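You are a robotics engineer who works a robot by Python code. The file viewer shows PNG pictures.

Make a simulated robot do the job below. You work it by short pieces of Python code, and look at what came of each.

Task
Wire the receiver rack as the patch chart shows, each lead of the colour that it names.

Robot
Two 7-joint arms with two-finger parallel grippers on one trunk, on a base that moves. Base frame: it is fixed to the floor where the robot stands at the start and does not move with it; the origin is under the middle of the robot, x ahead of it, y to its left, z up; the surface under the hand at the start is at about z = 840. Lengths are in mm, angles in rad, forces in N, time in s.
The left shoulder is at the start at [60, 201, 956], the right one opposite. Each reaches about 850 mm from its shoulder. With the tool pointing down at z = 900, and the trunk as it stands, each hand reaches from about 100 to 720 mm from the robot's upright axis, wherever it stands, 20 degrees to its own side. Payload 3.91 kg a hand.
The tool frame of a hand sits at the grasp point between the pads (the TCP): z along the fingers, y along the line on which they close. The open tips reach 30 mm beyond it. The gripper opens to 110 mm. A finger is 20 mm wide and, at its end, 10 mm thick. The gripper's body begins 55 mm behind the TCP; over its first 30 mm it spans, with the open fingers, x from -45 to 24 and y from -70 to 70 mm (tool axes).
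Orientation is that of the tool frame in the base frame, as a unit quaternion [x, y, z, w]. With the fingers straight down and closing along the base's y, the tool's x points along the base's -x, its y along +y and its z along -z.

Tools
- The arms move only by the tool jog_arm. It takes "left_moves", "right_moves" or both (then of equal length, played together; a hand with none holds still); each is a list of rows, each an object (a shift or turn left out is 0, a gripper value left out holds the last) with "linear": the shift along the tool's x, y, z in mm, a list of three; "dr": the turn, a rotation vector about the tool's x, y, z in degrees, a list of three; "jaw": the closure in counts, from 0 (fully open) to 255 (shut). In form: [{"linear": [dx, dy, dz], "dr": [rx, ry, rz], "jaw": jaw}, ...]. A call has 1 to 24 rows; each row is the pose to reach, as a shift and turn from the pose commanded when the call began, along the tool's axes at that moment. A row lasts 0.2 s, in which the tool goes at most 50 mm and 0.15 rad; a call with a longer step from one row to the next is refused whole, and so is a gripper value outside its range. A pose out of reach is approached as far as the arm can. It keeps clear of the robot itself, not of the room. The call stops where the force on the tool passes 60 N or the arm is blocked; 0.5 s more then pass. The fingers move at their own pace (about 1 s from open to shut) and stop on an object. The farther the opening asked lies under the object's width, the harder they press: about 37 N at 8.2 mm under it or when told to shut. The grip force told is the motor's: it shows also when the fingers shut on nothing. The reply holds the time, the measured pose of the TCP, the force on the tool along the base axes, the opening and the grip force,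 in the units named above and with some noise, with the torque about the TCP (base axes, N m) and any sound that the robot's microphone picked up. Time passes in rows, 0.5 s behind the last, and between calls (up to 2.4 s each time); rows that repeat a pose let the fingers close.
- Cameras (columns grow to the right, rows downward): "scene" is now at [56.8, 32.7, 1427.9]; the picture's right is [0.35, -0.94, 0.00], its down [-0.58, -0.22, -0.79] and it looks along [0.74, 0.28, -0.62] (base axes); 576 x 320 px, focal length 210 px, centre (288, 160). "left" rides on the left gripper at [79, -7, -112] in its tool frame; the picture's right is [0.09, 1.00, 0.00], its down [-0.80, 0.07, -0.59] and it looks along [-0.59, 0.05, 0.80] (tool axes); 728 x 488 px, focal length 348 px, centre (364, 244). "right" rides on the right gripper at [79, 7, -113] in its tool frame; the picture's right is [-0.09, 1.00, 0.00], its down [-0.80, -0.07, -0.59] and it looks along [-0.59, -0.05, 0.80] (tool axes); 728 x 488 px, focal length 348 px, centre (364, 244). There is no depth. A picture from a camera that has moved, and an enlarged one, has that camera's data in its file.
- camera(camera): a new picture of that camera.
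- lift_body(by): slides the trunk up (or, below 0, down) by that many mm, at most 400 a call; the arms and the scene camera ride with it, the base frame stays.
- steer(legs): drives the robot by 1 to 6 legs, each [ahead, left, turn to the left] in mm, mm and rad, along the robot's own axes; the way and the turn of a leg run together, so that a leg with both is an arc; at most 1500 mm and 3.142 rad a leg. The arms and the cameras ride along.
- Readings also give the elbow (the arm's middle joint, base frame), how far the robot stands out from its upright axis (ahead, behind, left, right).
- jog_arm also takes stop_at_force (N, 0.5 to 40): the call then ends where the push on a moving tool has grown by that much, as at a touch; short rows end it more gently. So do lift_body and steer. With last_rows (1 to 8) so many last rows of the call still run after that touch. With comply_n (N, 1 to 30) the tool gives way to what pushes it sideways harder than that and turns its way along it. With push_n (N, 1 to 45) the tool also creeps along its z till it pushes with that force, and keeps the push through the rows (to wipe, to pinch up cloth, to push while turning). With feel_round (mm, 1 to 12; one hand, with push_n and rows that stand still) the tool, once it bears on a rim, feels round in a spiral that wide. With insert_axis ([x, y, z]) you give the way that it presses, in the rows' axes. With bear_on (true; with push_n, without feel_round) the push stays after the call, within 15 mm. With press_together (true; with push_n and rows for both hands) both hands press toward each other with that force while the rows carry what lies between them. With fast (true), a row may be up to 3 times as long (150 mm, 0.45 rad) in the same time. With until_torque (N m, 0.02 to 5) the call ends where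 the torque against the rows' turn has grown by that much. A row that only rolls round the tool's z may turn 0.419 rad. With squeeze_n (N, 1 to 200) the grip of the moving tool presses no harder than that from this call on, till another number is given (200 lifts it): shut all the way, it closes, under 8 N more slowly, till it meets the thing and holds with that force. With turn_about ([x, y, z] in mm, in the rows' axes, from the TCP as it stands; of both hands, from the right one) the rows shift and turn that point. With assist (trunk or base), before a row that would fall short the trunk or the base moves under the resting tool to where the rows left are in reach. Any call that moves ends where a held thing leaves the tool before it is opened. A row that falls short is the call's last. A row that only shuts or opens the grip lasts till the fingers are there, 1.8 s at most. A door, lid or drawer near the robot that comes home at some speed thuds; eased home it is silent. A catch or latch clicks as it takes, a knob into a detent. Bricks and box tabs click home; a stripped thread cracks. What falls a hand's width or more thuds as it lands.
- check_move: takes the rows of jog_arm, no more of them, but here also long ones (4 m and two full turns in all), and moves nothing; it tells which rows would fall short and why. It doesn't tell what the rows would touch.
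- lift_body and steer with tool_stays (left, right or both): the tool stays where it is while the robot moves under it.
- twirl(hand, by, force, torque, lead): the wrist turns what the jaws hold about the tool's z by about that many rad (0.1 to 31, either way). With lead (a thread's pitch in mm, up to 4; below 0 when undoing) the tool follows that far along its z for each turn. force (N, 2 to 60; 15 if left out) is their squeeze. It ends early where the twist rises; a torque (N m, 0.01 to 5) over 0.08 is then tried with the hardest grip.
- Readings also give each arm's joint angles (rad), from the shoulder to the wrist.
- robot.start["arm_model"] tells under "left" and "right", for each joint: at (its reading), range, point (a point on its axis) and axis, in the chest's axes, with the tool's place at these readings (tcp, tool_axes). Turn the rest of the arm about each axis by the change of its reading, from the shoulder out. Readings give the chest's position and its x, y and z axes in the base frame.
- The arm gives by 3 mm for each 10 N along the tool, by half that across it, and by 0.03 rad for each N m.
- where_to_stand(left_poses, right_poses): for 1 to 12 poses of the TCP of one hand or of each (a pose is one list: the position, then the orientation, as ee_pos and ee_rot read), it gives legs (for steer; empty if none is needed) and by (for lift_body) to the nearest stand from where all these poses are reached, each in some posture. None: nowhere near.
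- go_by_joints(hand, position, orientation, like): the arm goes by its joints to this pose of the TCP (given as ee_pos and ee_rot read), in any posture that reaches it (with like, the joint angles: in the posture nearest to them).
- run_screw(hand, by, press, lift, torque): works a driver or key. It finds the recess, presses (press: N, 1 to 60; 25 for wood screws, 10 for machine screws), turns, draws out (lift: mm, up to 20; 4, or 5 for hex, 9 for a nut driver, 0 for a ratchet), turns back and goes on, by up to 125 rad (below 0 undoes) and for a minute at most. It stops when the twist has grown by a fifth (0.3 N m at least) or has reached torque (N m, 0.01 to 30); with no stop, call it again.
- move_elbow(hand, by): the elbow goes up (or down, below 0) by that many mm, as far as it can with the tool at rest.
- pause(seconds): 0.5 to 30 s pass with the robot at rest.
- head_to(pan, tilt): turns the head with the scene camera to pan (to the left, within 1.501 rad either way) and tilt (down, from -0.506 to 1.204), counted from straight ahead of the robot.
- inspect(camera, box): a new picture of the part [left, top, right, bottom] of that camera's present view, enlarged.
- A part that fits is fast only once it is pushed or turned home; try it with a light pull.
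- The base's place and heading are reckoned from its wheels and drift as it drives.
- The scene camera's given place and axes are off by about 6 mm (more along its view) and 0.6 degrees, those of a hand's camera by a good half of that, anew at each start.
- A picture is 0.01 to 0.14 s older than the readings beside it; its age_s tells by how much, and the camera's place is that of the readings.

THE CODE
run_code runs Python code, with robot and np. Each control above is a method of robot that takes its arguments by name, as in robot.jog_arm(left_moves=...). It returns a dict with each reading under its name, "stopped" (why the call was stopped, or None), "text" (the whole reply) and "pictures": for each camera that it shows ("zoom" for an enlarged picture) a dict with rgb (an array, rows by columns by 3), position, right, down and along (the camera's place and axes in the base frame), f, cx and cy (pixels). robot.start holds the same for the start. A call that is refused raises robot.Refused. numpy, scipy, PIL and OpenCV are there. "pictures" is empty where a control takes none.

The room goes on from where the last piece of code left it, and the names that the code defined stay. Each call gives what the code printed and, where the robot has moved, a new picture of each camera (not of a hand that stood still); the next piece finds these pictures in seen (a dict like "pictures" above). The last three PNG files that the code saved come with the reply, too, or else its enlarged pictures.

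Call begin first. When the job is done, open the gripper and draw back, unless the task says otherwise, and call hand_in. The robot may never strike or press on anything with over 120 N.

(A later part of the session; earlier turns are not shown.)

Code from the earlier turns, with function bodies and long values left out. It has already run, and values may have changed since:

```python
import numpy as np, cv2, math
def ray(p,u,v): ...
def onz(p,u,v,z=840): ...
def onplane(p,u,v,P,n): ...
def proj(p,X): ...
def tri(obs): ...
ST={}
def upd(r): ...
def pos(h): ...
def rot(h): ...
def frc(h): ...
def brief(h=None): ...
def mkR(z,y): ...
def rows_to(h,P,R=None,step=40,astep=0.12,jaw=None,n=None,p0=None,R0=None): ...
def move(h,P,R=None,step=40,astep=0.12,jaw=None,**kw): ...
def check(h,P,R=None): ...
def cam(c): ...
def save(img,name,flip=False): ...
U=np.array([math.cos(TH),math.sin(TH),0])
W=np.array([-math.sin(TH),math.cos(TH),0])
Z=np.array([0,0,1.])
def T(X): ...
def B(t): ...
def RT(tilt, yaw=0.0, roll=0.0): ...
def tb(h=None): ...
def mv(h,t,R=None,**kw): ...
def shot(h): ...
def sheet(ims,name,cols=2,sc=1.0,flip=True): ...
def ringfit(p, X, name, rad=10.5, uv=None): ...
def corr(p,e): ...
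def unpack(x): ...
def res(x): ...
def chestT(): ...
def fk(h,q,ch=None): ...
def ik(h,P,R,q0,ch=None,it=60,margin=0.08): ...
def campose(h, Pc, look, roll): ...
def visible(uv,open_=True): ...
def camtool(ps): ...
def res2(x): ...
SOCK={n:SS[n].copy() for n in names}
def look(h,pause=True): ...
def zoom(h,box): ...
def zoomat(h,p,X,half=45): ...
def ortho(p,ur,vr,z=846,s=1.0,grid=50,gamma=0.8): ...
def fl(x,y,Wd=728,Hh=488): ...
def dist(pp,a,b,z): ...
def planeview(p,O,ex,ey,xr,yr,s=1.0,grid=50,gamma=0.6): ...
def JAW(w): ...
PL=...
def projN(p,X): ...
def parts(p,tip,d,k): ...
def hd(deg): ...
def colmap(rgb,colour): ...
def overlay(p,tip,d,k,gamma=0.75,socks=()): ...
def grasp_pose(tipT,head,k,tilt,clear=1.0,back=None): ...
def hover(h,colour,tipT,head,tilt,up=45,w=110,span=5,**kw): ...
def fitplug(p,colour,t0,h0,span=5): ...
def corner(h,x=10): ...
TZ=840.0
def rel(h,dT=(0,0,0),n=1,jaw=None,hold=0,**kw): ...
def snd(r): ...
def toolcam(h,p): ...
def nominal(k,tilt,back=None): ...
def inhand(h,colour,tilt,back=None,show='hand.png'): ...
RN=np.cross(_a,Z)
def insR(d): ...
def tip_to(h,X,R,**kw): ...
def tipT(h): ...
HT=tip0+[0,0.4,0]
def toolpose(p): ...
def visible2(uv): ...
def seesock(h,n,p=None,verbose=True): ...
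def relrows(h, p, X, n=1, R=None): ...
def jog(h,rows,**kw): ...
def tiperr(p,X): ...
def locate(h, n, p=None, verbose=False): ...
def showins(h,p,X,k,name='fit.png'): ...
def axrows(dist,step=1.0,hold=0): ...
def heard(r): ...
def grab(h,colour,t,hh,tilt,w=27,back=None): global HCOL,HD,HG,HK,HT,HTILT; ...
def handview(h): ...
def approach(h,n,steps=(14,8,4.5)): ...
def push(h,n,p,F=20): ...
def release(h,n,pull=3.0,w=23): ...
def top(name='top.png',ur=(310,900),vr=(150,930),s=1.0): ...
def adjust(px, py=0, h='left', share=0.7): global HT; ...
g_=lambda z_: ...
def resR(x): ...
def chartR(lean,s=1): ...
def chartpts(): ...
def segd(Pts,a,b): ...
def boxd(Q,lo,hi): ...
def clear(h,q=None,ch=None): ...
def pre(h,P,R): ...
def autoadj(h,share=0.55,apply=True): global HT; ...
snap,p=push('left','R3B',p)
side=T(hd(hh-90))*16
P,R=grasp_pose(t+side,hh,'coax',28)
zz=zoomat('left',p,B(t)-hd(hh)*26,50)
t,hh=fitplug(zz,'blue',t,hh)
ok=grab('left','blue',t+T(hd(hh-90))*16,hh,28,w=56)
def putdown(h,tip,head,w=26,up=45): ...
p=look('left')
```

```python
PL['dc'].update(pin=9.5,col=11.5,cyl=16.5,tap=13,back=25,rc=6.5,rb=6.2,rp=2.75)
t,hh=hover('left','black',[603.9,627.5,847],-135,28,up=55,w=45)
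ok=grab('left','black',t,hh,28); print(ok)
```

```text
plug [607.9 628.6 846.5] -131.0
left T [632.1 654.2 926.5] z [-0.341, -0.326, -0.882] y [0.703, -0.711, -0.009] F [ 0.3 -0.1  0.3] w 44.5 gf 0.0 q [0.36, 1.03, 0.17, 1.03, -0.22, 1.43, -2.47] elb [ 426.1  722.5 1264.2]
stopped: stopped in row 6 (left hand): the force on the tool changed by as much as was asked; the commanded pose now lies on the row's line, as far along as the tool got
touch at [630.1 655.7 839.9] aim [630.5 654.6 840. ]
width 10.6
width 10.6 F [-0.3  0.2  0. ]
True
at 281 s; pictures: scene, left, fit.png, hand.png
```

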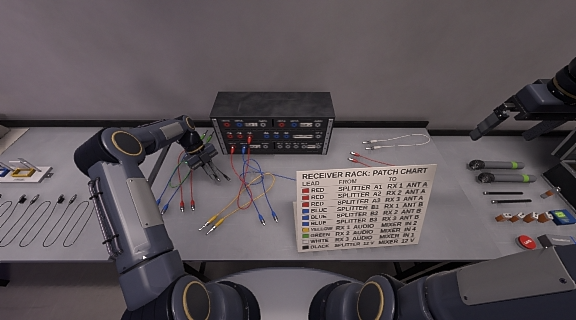

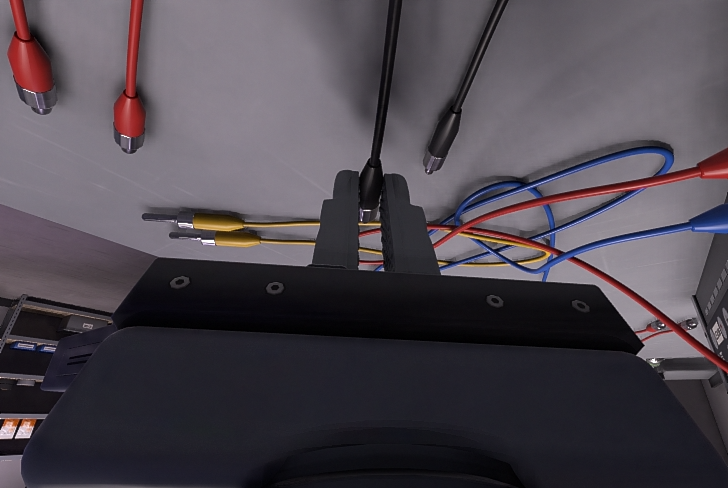

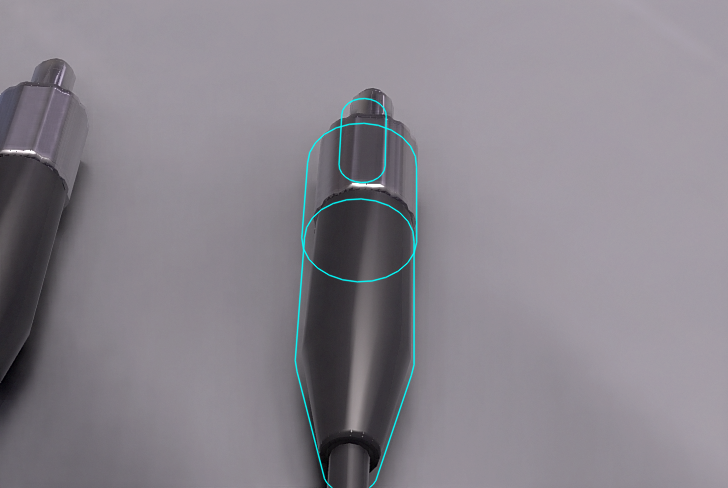

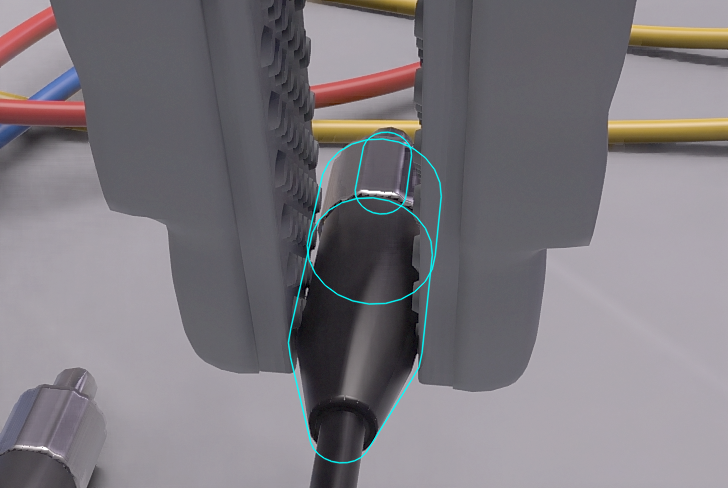

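```python
PL['dc'].update(rc=6.0,rb=5.8)
tip0,HD,HG=nominal('dc',28); HT=tip0+HD*2.3+[0,0.0,0]
r=mv('left',[610,640,1010],RT(28,-100)); snd(r); print(T(frc('left')))
r=mv('left',[620,520,1030],RT(28,-45)); snd(r); print(T(frc('left')))
save(handview('left'),'hand.png',True)
q,ok=pre('left',SOCK['M12']-RN*50-insR(HD).apply(HT),insR(HD))
q,ok=pre('left',SOCK['M12']+RN*18-insR(HD).apply(HT),insR(HD))
r=mv('left',[680,360,1020],RT(28,-10)); snd(r); tb('left'); print(clear('left'))
```

```text
[-0.3  1.3  0. ]
[0.2 0.3 0.6]
pre True [-1.02, 1.51, -0.86, 1.07, 0.47, 0.62, 0.48] {'upper': 157, 'fore': 1, 'wrist': 54, 'hand': 47}
pre True [-0.81, 1.61, -0.86, 0.67, 0.39, 0.8, 0.53] {'upper': 82, 'fore': 12, 'wrist': 122, 'hand': 112}
left T [ 680.2  358.5 1020.4] z [0.469, -0.08, -0.88] y [0.177, 0.984, 0.005] F [0.4 0.1 0.5] w 10.6 gf 37.8 q [-0.87, 0.96, -0.66, 1.53, 0.2, 0.44, 0.1] elb [ 338.4  431.9 1386.8]
{'upper': 264, 'fore': 93, 'wrist': 89, 'hand': 31}
at 287 s; pictures: scene, left, hand.png
```

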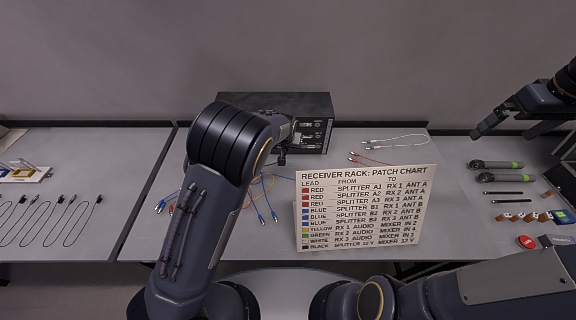

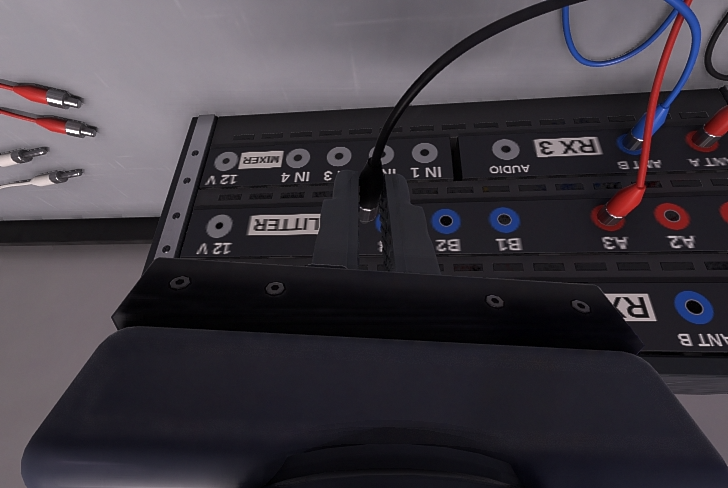

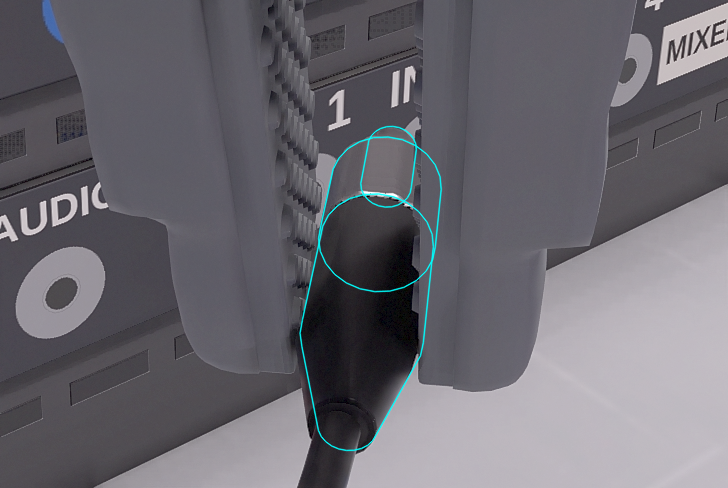

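```python
def swivel(h,P,R,ch=None,q0=None,verbose=True):
    q,ok=ik(h,P,R,ST[h+'_joint angles'] if q0 is None else q0,ch); out=[]
    if not ok: print('no ik'); return out
    for sgn in(1,-1):
        qq=q.copy()
        for i in range(8):
            p_,Rc,pts,axs=fk(h,qq,ch)
            if sgn==1 or i>0: out.append((round(float(T(pts[3])[1])),round(float(pts[3][2])),clear(h,qq,ch),np.round(qq,2).tolist()))
            J=np.array([np.r_[np.cross(a,p_-x)/300,a] for a,x in zip(axs,pts)]).T; nv=np.linalg.svd(J)[2][-1]; nv*=np.sign(nv[2])*sgn
            qq,ok=ik(h,P,R,qq+nv*0.35,ch)
            if not ok: break
    out.sort(key=lambda x:x[3][2])
    if verbose:
        for o_ in out: print(o_)
    return out
Rm=insR(HD); Pm=SOCK['M12']-RN*24-Rm.apply(HT)
swivel('left',Pm,Rm)
c,C=chestT(); print(); swivel('left',Pm,Rm,(c-W*120,C));
```

```text
(265, 1101, {'upper': 97, 'fore': -41, 'wrist': 80, 'hand': 72}, [-1.05, 1.98, -1.83, 0.95, 1.62, 1.1, 0.17])
(265, 1102, {'upper': 98, 'fore': -41, 'wrist': 80, 'hand': 72}, [-1.05, 1.98, -1.82, 0.95, 1.62, 1.09, 0.17])
(264, 1113, {'upper': 103, 'fore': -41, 'wrist': 80, 'hand': 72}, [-1.06, 1.94, -1.75, 0.95, 1.55, 1.06, 0.17])
(265, 1148, {'upper': 118, 'fore': -28, 'wrist': 80, 'hand': 72}, [-1.07, 1.84, -1.53, 0.95, 1.33, 0.95, 0.19])
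(273, 1181, {'upper': 127, 'fore': -16, 'wrist': 80, 'hand': 72}, [-1.05, 1.74, -1.33, 0.95, 1.1, 0.84, 0.24])
(285, 1208, {'upper': 130, 'fore': -5, 'wrist': 80, 'hand': 72}, [-1.02, 1.65, -1.13, 0.95, 0.85, 0.76, 0.32])
(301, 1230, {'upper': 132, 'fore': 5, 'wrist': 80, 'hand': 72}, [-0.98, 1.57, -0.96, 0.95, 0.59, 0.7, 0.43])
(318, 1246, {'upper': 132, 'fore': 12, 'wrist': 79, 'hand': 72}, [-0.93, 1.51, -0.79, 0.95, 0.33, 0.66, 0.55])
(337, 1257, {'upper': 130, 'fore': 19, 'wrist': 80, 'hand': 72}, [-0.87, 1.46, -0.62, 0.95, 0.06, 0.64, 0.69])
(356, 1264, {'upper': 129, 'fore': 24, 'wrist': 80, 'hand': 72}, [-0.8, 1.42, -0.46, 0.95, -0.2, 0.65, 0.83])
(377, 1267, {'upper': 127, 'fore': 29, 'wrist': 80, 'hand': 72}, [-0.73, 1.39, -0.28, 0.95, -0.46, 0.67, 0.96])
(400, 1264, {'upper': 124, 'fore': 32, 'wrist': 80, 'hand': 72}, [-0.64, 1.38, -0.1, 0.95, -0.72, 0.72, 1.07])
(423, 1256, {'upper': 122, 'fore': 34, 'wrist': 80, 'hand': 72}, [-0.55, 1.38, 0.1, 0.95, -0.96, 0.79, 1.16])
(446, 1241, {'upper': 119, 'fore': 35, 'wrist': 80, 'hand': 72}, [-0.46, 1.4, 0.31, 0.95, -1.2, 0.88, 1.23])
(467, 1218, {'upper': 116, 'fore': 32, 'wrist': 80, 'hand': 72}, [-0.37, 1.44, 0.53, 0.95, -1.42, 0.99, 1.26])

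(148, 1100, {'upper': 99, 'fore': -41, 'wrist': 80, 'hand': 72}, [-1.03, 1.98, -1.79, 1.31, 1.8, 1.11, -0.25])
(147, 1130, {'upper': 113, 'fore': -36, 'wrist': 80, 'hand': 72}, [-1.05, 1.89, -1.66, 1.31, 1.69, 1.01, -0.27])
(153, 1177, {'upper': 130, 'fore': -18, 'wrist': 80, 'hand': 72}, [-1.05, 1.75, -1.46, 1.31, 1.51, 0.86, -0.28])
(169, 1219, {'upper': 142, 'fore': -2, 'wrist': 80, 'hand': 72}, [-1.02, 1.62, -1.27, 1.31, 1.3, 0.71, -0.24])
(190, 1252, {'upper': 152, 'fore': 11, 'wrist': 80, 'hand': 72}, [-0.97, 1.5, -1.1, 1.31, 1.07, 0.59, -0.16])
(213, 1276, {'upper': 159, 'fore': 20, 'wrist': 80, 'hand': 72}, [-0.92, 1.41, -0.95, 1.31, 0.82, 0.5, -0.03])
(235, 1292, {'upper': 163, 'fore': 26, 'wrist': 80, 'hand': 72}, [-0.86, 1.35, -0.82, 1.31, 0.56, 0.44, 0.13])
(255, 1302, {'upper': 164, 'fore': 31, 'wrist': 80, 'hand': 72}, [-0.81, 1.29, -0.7, 1.31, 0.3, 0.4, 0.31])
(275, 1309, {'upper': 163, 'fore': 35, 'wrist': 80, 'hand': 72}, [-0.75, 1.25, -0.59, 1.31, 0.04, 0.39, 0.49])
(295, 1314, {'upper': 160, 'fore': 38, 'wrist': 80, 'hand': 72}, [-0.69, 1.22, -0.48, 1.31, -0.22, 0.4, 0.68])
(316, 1315, {'upper': 156, 'fore': 41, 'wrist': 80, 'hand': 72}, [-0.62, 1.19, -0.35, 1.31, -0.48, 0.43, 0.86])
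(341, 1314, {'upper': 151, 'fore': 43, 'wrist': 80, 'hand': 72}, [-0.54, 1.17, -0.21, 1.31, -0.74, 0.48, 1.02])
(368, 1308, {'upper': 145, 'fore': 45, 'wrist': 80, 'hand': 72}, [-0.44, 1.16, -0.04, 1.31, -0.98, 0.55, 1.16])
(399, 1295, {'upper': 138, 'fore': 46, 'wrist': 80, 'hand': 72}, [-0.32, 1.16, 0.15, 1.31, -1.2, 0.65, 1.25])
(430, 1273, {'upper': 131, 'fore': 46, 'wrist': 80, 'hand': 72}, [-0.2, 1.19, 0.37, 1.31, -1.4, 0.78, 1.31])
at 287 s; pictures: none, as the robot has not moved
```

```python
def elbow(h,by=100):
    r=upd(robot.move_elbow(hand=h,by=by)); print('elbow',T(ST[h+'_elbow']),np.round(ST[h+'_joint angles'],2).tolist(),clear(h),r['stopped'])
elbow('left')
r=tip_to('left',SOCK['M12']-RN*40+Z*90,Rm,step=20); print(clear('left')); elbow('left')
r=tip_to('left',SOCK['M12']-RN*35+Z*40,Rm,step=15); print(clear('left')); elbow('left')
```

```text
elbow [ 338.4  431.9 1386.8] [-0.87, 0.96, -0.66, 1.53, 0.2, 0.44, 0.1] {'upper': 264, 'fore': 93, 'wrist': 89, 'hand': 31} None
{'upper': 192, 'fore': 79, 'wrist': 94, 'hand': 40}
elbow [ 357.7  368.8 1320.1] [-0.9, 1.25, -0.52, 1.01, -0.12, 0.78, 0.75] {'upper': 193, 'fore': 84, 'wrist': 94, 'hand': 41} None
{'upper': 163, 'fore': 47, 'wrist': 76, 'hand': 70}
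elbow [ 373.   358.6 1293.6] [-0.87, 1.34, -0.52, 1.0, -0.11, 0.68, 0.78] {'upper': 163, 'fore': 48, 'wrist': 76, 'hand': 70} None
at 294 s; pictures: scene, left
```

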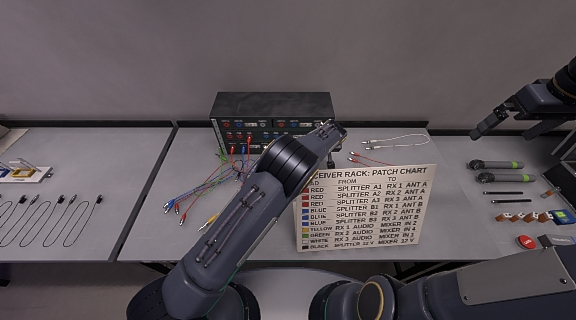

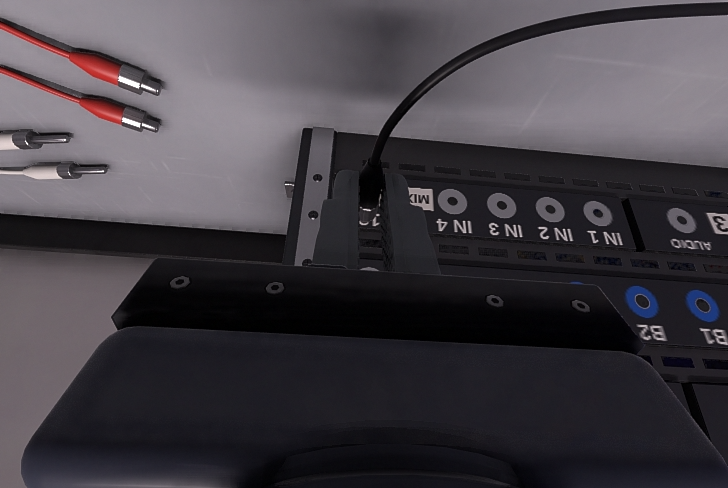

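```python
def approach(h,n,steps=(14,8,4.5),first=True):
    X=SOCK[n]; R=insR(HD)
    if first: r=tip_to(h,X-RN*50+Z*10,R,step=25)
    r=tip_to(h,X-RN*22,R,step=12,stop_at_force=6); print(clear(h))
    if r['stopped']: return None
    for s in steps:
        p=locate(h,n); r=jog(h,relrows(h,p,X-RN*s,1))
    for it in range(3):
        p=locate(h,n,verbose=(it==0)); e_,a_=tiperr(p,X); print(e_,a_)
        if np.hypot(e_[1],e_[2])<0.6 or it==2: break
        r=jog(h,relrows(h,p,X-RN*steps[-1],1))
    showins(h,p,X,HK,'aim.png'); return p
p=approach('left','M12',first=False); print(clear('left'))
top(vr=(300,930),s=0.8);
```

```text
{'upper': 130, 'fore': 26, 'wrist': 81, 'hand': 75}
['IN1', 'IN2', 'IN3', 'IN4'] [-0.1, 1.0, -3.4] [-0.4, 1.0, 0.2] 0.28
[-4.8 -0.  -0.1] [-0.   0.1 -0.1]
{'upper': 109, 'fore': 27, 'wrist': 100, 'hand': 92}
at 300 s; pictures: scene, left, aim.png, top.png
```

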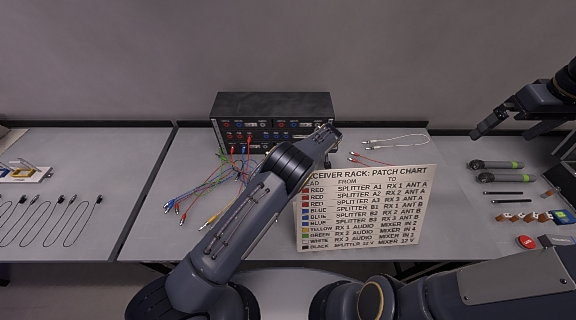

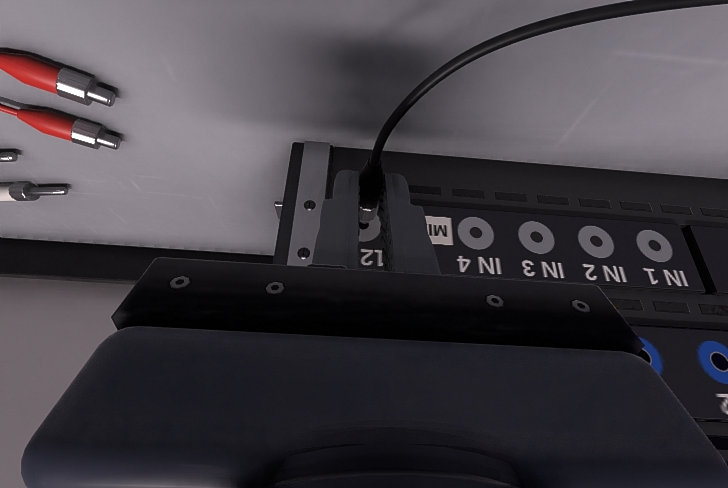

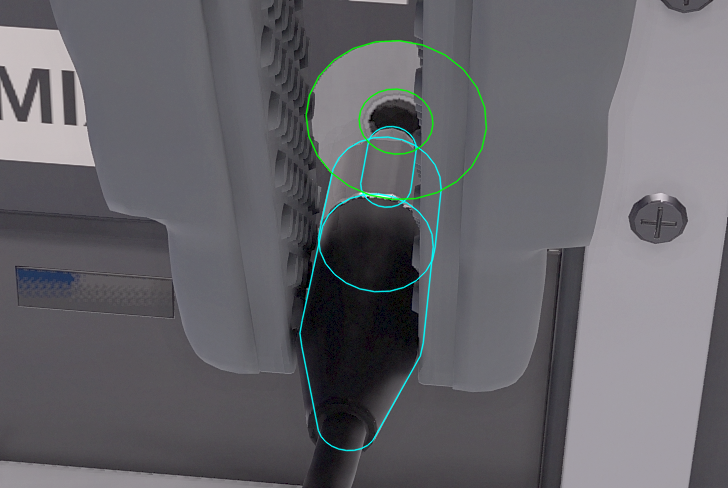

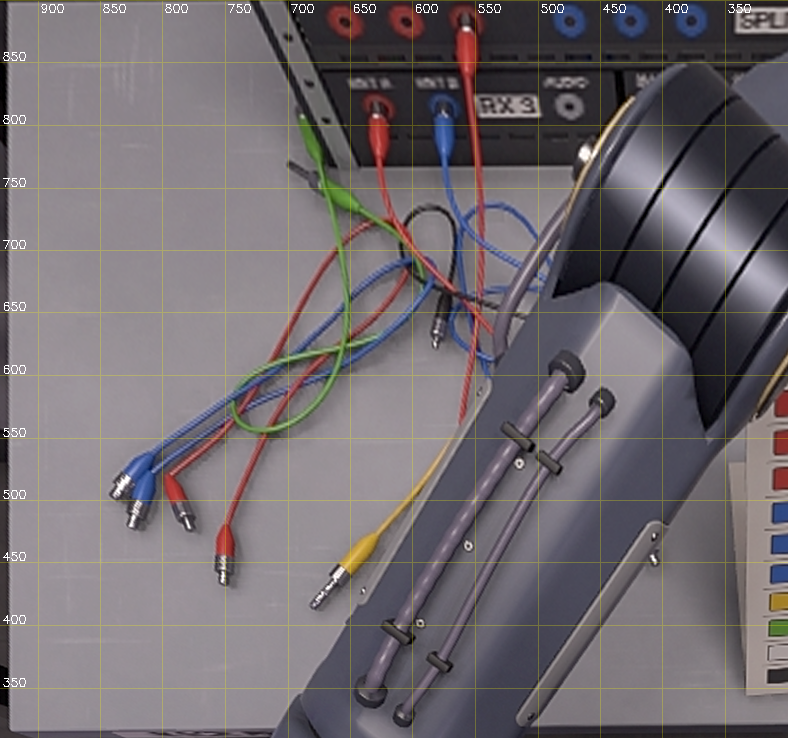

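```python
snap,p=push('left','M12',p)
if snap:
    ok=release('left','M12',w=21); print(ok,clear('left'))
    r=mv('left',[680,330,1070],RT(22),step=25); print(clear('left'))
    r=mv('left',[600,600,1060],RT(5),jaw=0); tb('left'); p=look('left')
    zz=zoomat('left',p,B([680,610,846]),75)
    save(ortho(p,(520,800),(440,780),z=844,s=0.4),'o1.png'); save(overlay(zz,None,None,None,0.7),'z.png',True)
```

```text
SOUND ['heard: snap']
stopped: stopped in row 19 (left hand): the force on the tool changed by as much as was asked; the commanded pose now lies on the row's line, as far along as the tool got
after push [ 6.9 -0.5  0.3] [-0.   0.7 -0. ] F [-4.8 -0.8 -0.5] heard snap
pull test [ 7.2 -0.3  0.1] F [ 3.4 -3.3 -2.4]
True {'upper': 189, 'fore': 56, 'wrist': 70, 'hand': 44}
{'upper': 268, 'fore': 143, 'wrist': 122, 'hand': 55}
left T [ 599.9  599.  1060.8] z [0.081, 0.006, -0.997] y [-0.006, 1.0, 0.005] F [-0.  -0.7  0. ] w 109.9 gf 0.1 q [-0.38, 0.53, -0.48, 1.64, -0.14, 0.94, 0.04] elb [ 314.1  607.2 1430.5]
at 314 s; pictures: scene, left, o1.png, z.png
```

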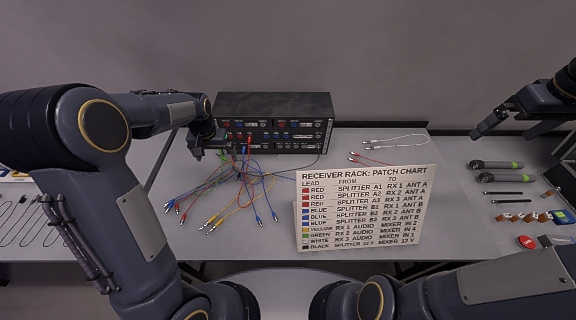

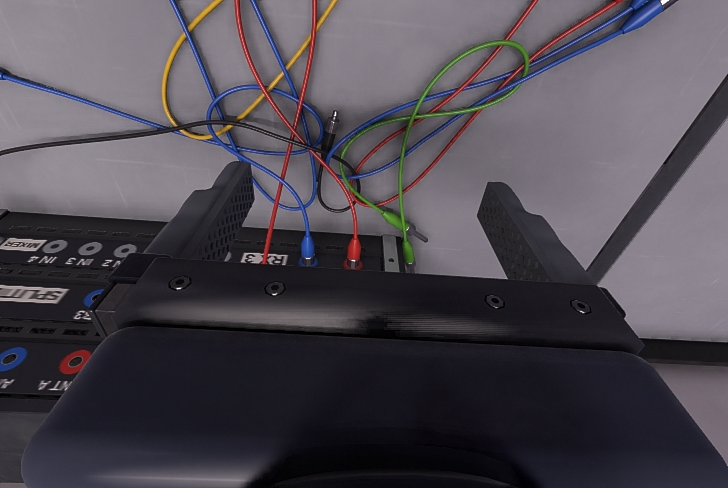

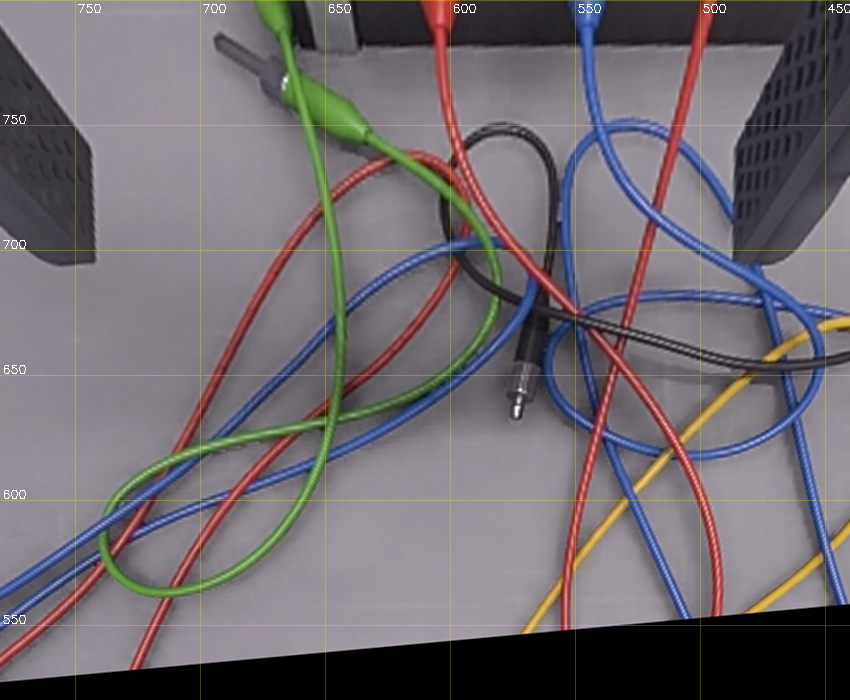

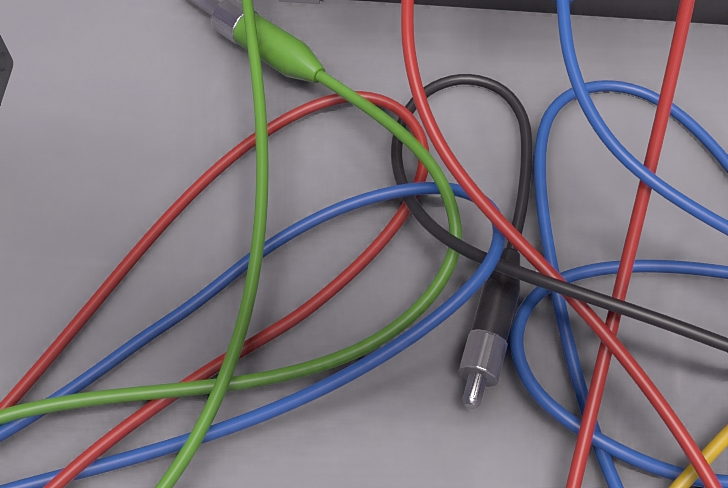

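```python
def cable_hover(h,c,head,tilt=0,up=45,w=16,z=844):
    R=RT(tilt,head); C=B([c[0],c[1],TZ+up]); P=C-R.apply([10*(tilt>3),0,30])
    r=move(h,P,R,jaw=JAW(w)); p=look(h); tb(h)
    zz=zoomat(h,p,B([c[0],c[1],z]),70); save(ortho(zz,(c[0]-50,c[0]+50),(c[1]-60,c[1]+60),z=z,s=0.2,grid=10),'o1.png'); return p
r=mv('left',[585,680,990],RT(0,-43))
p=cable_hover('left',(586,665),-43,up=60)
```

```text
left T [584.  666.2 929.6] z [-0.003, 0.004, -1.0] y [0.678, 0.735, 0.001] F [-1.  -0.1  0.9] w 16.1 gf 0.0 q [-0.01, 0.72, -0.31, 1.67, -0.21, 0.71, -0.82] elb [ 379.6  652.3 1371.8]
at 318 s; pictures: scene, left, o1.png
```

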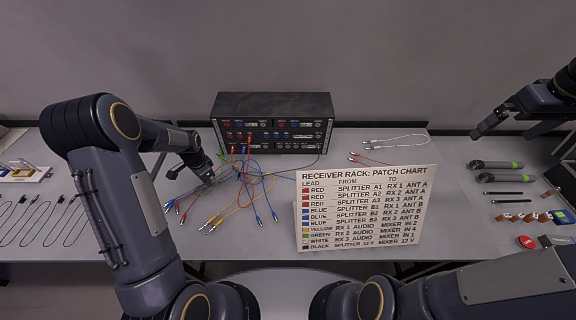

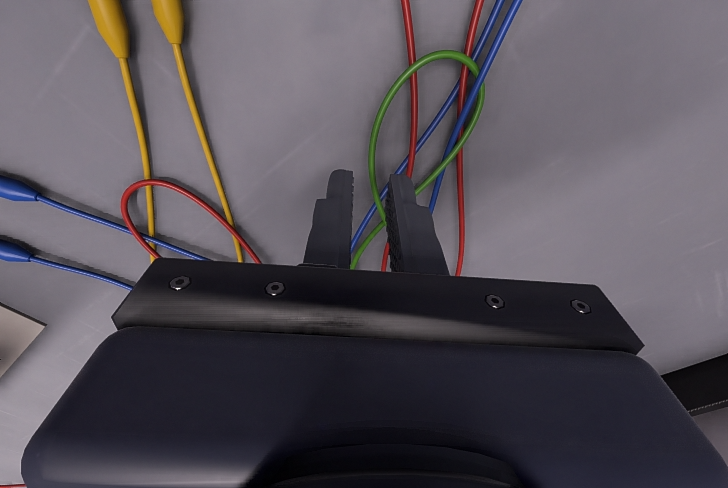

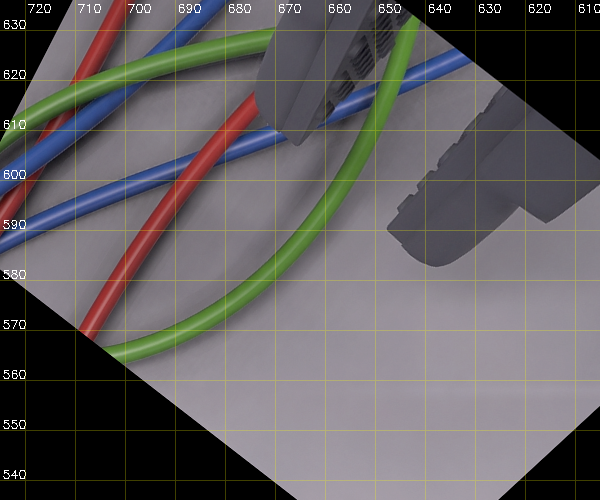

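```python
def cable_grab(h,c,head,tilt=0,w=16,jaw=254):
    R=RT(tilt,head); P=B([c[0],c[1],TZ])-R.apply([10*(tilt>3),0,30])
    r=move(h,P+Z*18,R,jaw=JAW(w),step=15)
    r=move(h,P-Z*4,R,step=2.5,stop_at_force=3); print('touch',corner(h,10*(tilt>3)))
    r=rel(h,(0,0,0.7)); r=rel(h,jaw=jaw,hold=2); print('width',ST[h+'_grip_width'],ST[h+'_gripper_force'])
cable_grab('left',(581,668),-47)
r=rel('left',(0,10,50),n=5,stop_at_force=3); tb('left'); i1=look('left')
r=mv('left',[600,780,1010],RT(10,-45),step=15,stop_at_force=3); tb('left'); snd(r)
top(vr=(400,1000),s=0.8);
```

```text
stopped: stopped in row 10 (left hand): the force on the tool changed by as much as was asked; the commanded pose now lies on the row's line, as far along as the tool got
touch [581.1 667.6 840.3]
width 2.9 37.0
left T [580.  677.8 921.6] z [0.002, -0.001, -1.0] y [0.733, 0.68, 0.001] F [ 0.1 -0.   1.1] w 2.9 gf 36.7 q [0.05, 0.73, -0.28, 1.67, -0.24, 0.68, -0.9] elb [ 380.7  663.1 1367.3]
left T [ 600.  779. 1010.] z [0.125, -0.124, -0.984] y [0.709, 0.705, 0.001] F [ 0.3 -1.3 -0.5] w 2.9 gf 37.0 q [0.34, 0.56, -0.15, 1.45, -0.08, 0.92, -1.23] elb [ 325.3  718.8 1383.8]
at 333 s; pictures: scene, left, top.png
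```

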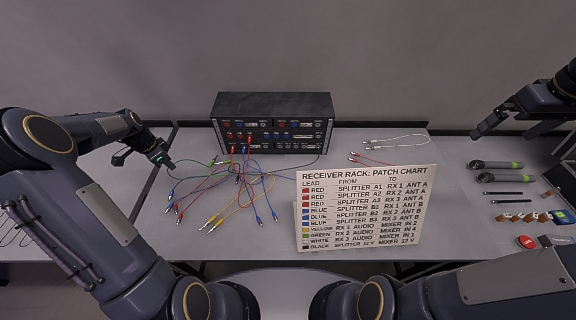

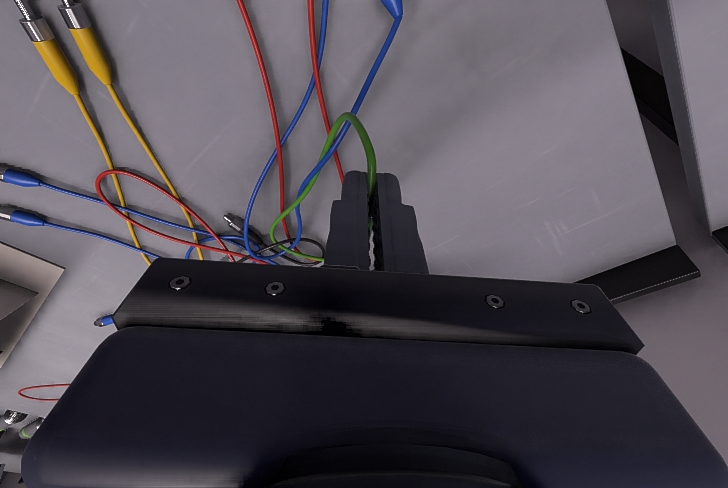

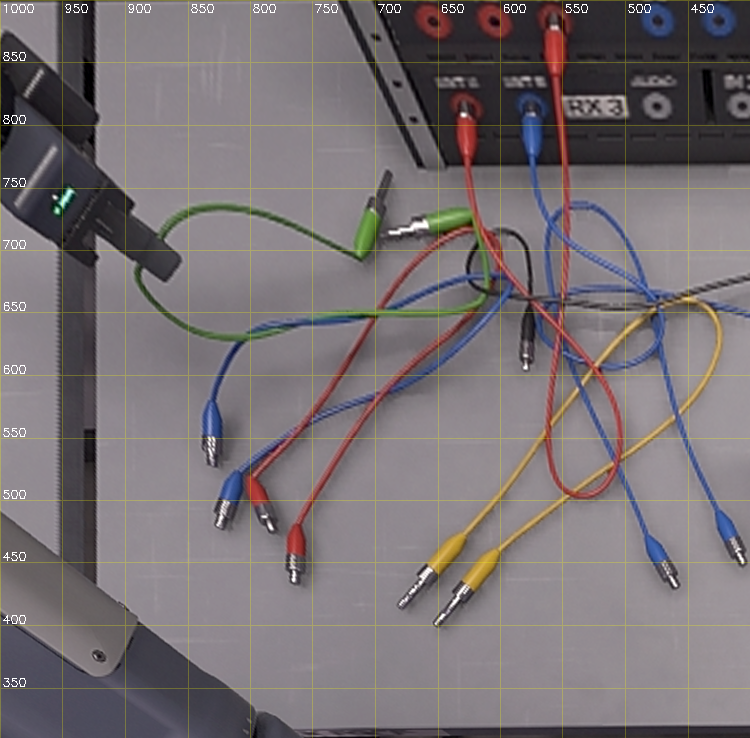

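```python
r=mv('left',[640,830,1120],RT(30,-25),step=15,astep=0.06,stop_at_force=3); tb('left'); snd(r)
i1=top(None,vr=(450,1000),s=0.9)
r=mv('left',[690,850,1230],RT(50,0),step=15,astep=0.06,stop_at_force=3); tb('left'); snd(r)
i2=top(None,vr=(450,1000),s=0.9); sheet([i1,i2],'top.png',2,flip=False)
```

```text
left T [ 640.6  829.8 1119.3] z [0.447, -0.205, -0.871] y [0.419, 0.908, 0.002] F [ 0.2  0.1 -0.5] w 2.9 gf 37.0 q [0.48, 0.44, -0.08, 1.28, 0.22, 0.97, -1.15] elb [ 285.4  733.  1400.5]
left T [ 690.5  849.6 1230.6] z [0.769, -0.006, -0.639] y [0.003, 1.0, -0.006] F [ 0.5 -1.4 -1.3] w 3.0 gf 36.7 q [0.4, 0.32, -0.09, 1.28, 0.33, 0.65, -0.82] elb [ 253.7  713.3 1422.8]
at 346 s; pictures: scene, left, top.png
```

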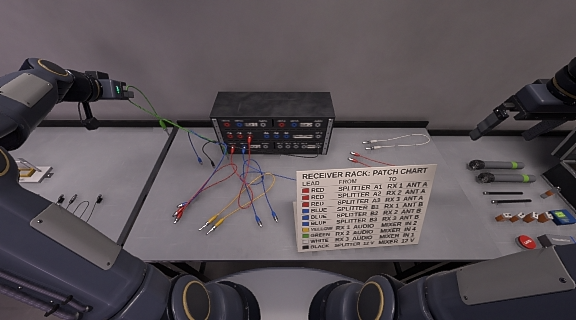

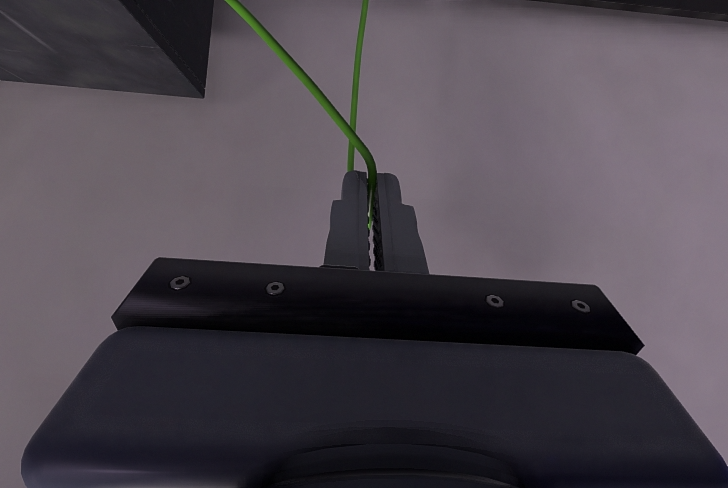

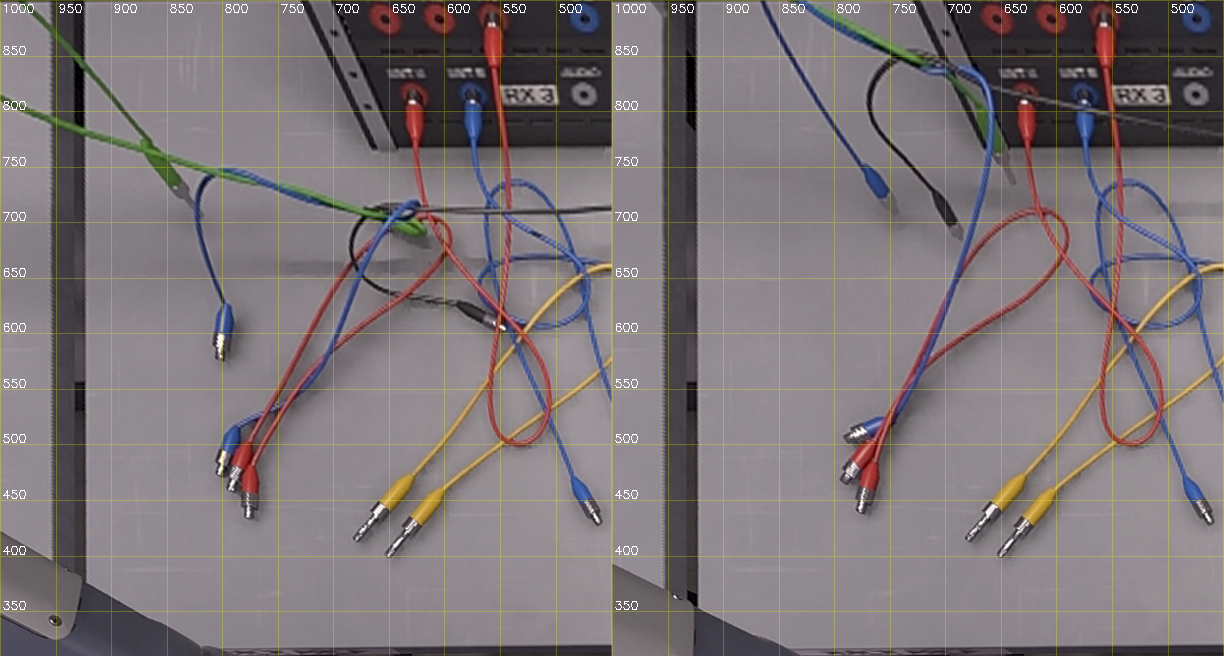

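```python
z1=zoom('scene',[120,80,270,190]); z2=zoom('scene',[170,115,250,175])
sheet([overlay(z1,None,None,None,0.7),overlay(z2,None,None,None,0.7)],'z.png',1,sc=1.5,flip=False)
```

```text
at 349 s; pictures: z.png
```

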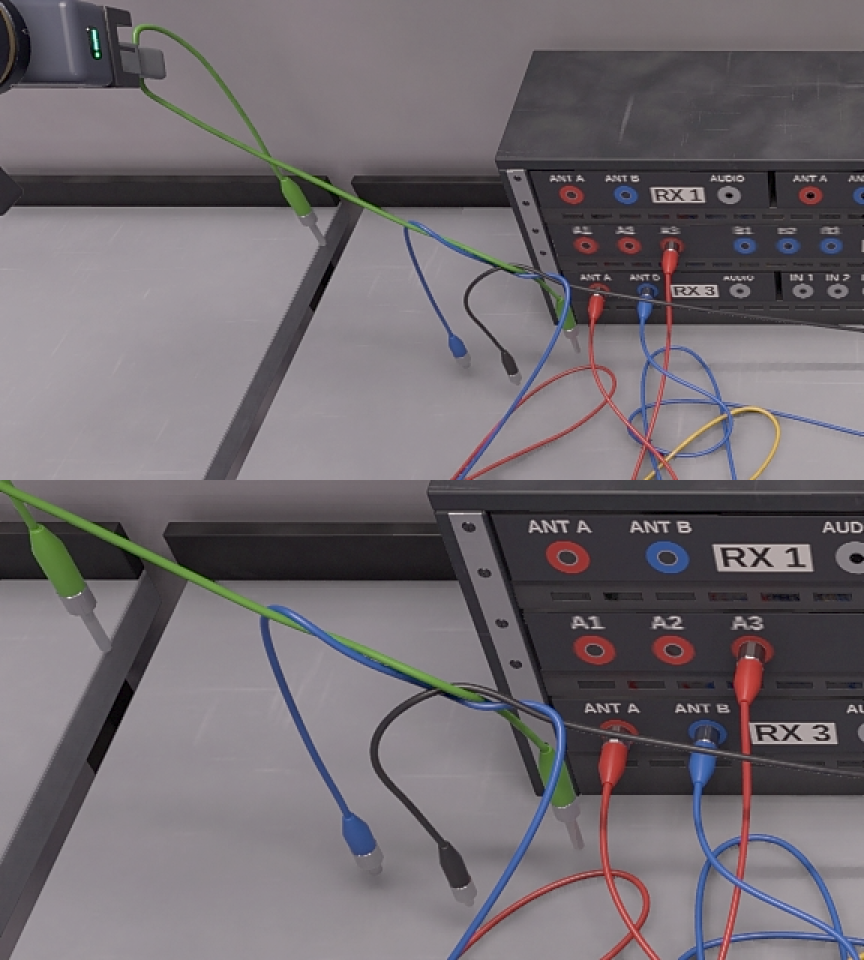

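```python
r=upd(robot.head_to(pan=0.45,tilt=0.9))
check('left',B([690,1000,1170]),RT(60,30))
r=mv('left',[700,960,1170],RT(60,25),step=12,astep=0.06,stop_at_force=2.5); tb('left'); snd(r)
def szoom(X,half=45,name=None,gamma=0.7):
    sc=look('scene',False); z_=zoomat('scene',sc,B(X),half); im=overlay(z_,None,None,None,gamma)
    if name: save(cv2.resize(im,None,fx=1.5,fy=1.5,interpolation=cv2.INTER_CUBIC),name)
    return z_
szoom([650,780,900],55,'z.png');
```

```text
every row is in reach
left T [ 698.2  960.7 1169.8] z [0.782, 0.37, -0.502] y [-0.428, 0.904, -0.001] F [ 0.4 -1.  -1.5] w 3.0 gf 37.1 q [0.47, 0.46, -0.17, 1.32, 0.42, 0.16, -0.7] elb [ 291.8  733.7 1394.9]
at 357 s; pictures: scene, left, z.png
```

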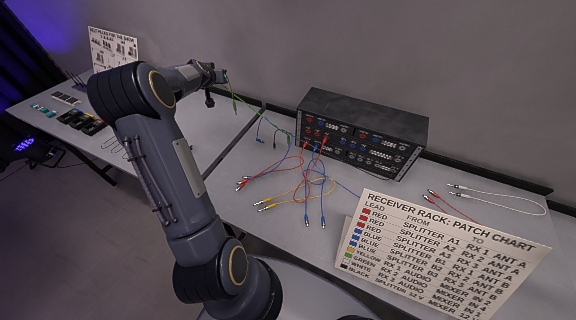

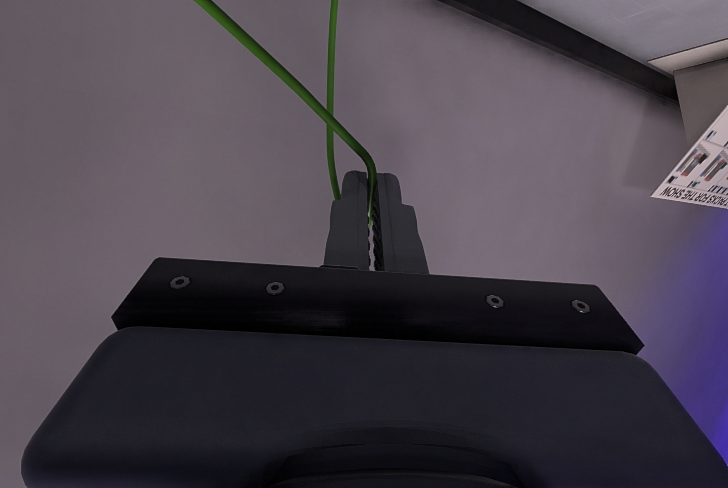

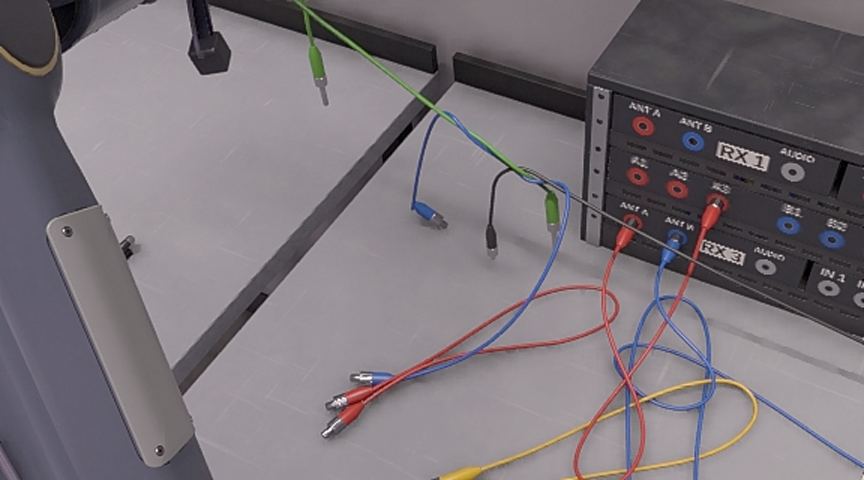

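```python
ims=[]
for t_ in([700,1010,1150],[700,1060,1130]):
    r=mv('left',t_,RT(62,35),step=10,astep=0.06,stop_at_force=2.5); snd(r); r=upd(robot.pause(seconds=1.5)); tb('left')
    ims.append(overlay(szoom([680,820,920],55),None,None,None,0.7))
sheet(ims,'z.png',1,sc=1.5,flip=False)
```

```text
left T [ 700.2 1010.  1149.4] z [0.728, 0.503, -0.466] y [-0.57, 0.821, -0.004] F [ 0.3 -1.7 -1.5] w 3.0 gf 36.8 q [0.43, 0.57, -0.32, 1.23, 0.46, 0.07, -0.59] elb [ 321.9  733.6 1376.4]
left T [ 699.7 1061.  1131.1] z [0.722, 0.508, -0.47] y [-0.574, 0.819, 0.002] F [ 0.  -1.7 -1.9] w 3.0 gf 37.2 q [0.6, 0.67, -0.18, 1.06, 0.45, 0.13, -0.65] elb [ 329.9  769.4 1342.8]
at 369 s; pictures: scene, left, z.png
```

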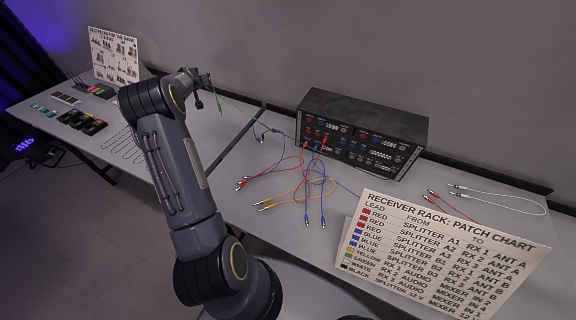

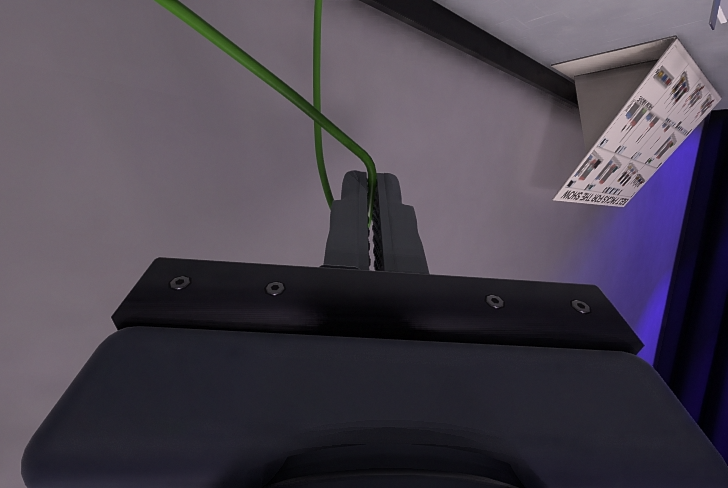

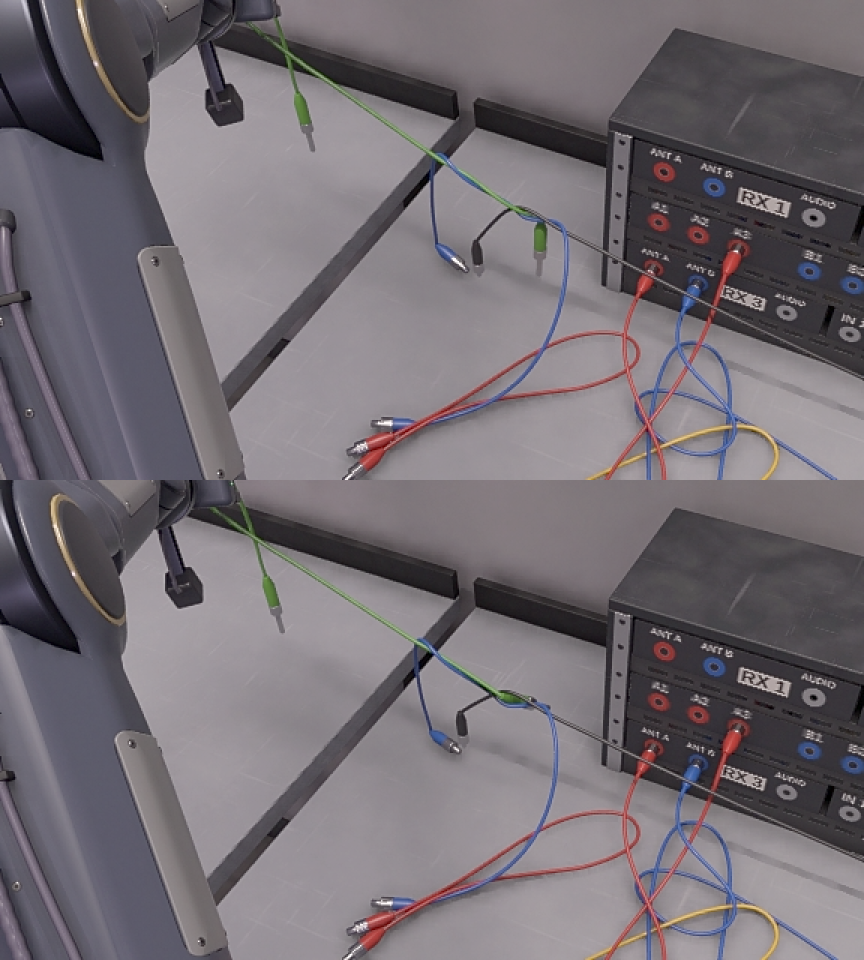

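```python
ims=[]
for t_ in([700,1105,1100],[695,1145,1090]):
    r=mv('left',t_,RT(62,42),step=8,astep=0.06,stop_at_force=2.5); snd(r); r=upd(robot.pause(seconds=1.5)); snd(r); tb('left')
    ims.append(overlay(szoom([680,870,920],55),None,None,None,0.7))
sheet(ims,'z.png',1,sc=1.5,flip=False)
```

```text
left T [ 700.  1103.9 1099. ] z [0.66, 0.59, -0.466] y [-0.666, 0.746, 0.001] F [ 0.4 -0.6 -0.1] w 3.0 gf 37.2 q [0.58, 0.81, -0.34, 0.9, 0.49, 0.13, -0.51] elb [ 359.5  772.8 1307.1]
left T [ 695.7 1144.5 1091.3] z [0.657, 0.592, -0.467] y [-0.669, 0.743, -0.001] F [-1.  -0.6  0.4] w 3.0 gf 37.1 q [0.68, 0.91, -0.32, 0.69, 0.49, 0.25, -0.51] elb [ 364.8  798.1 1272.6]
at 378 s; pictures: scene, left, z.png
```

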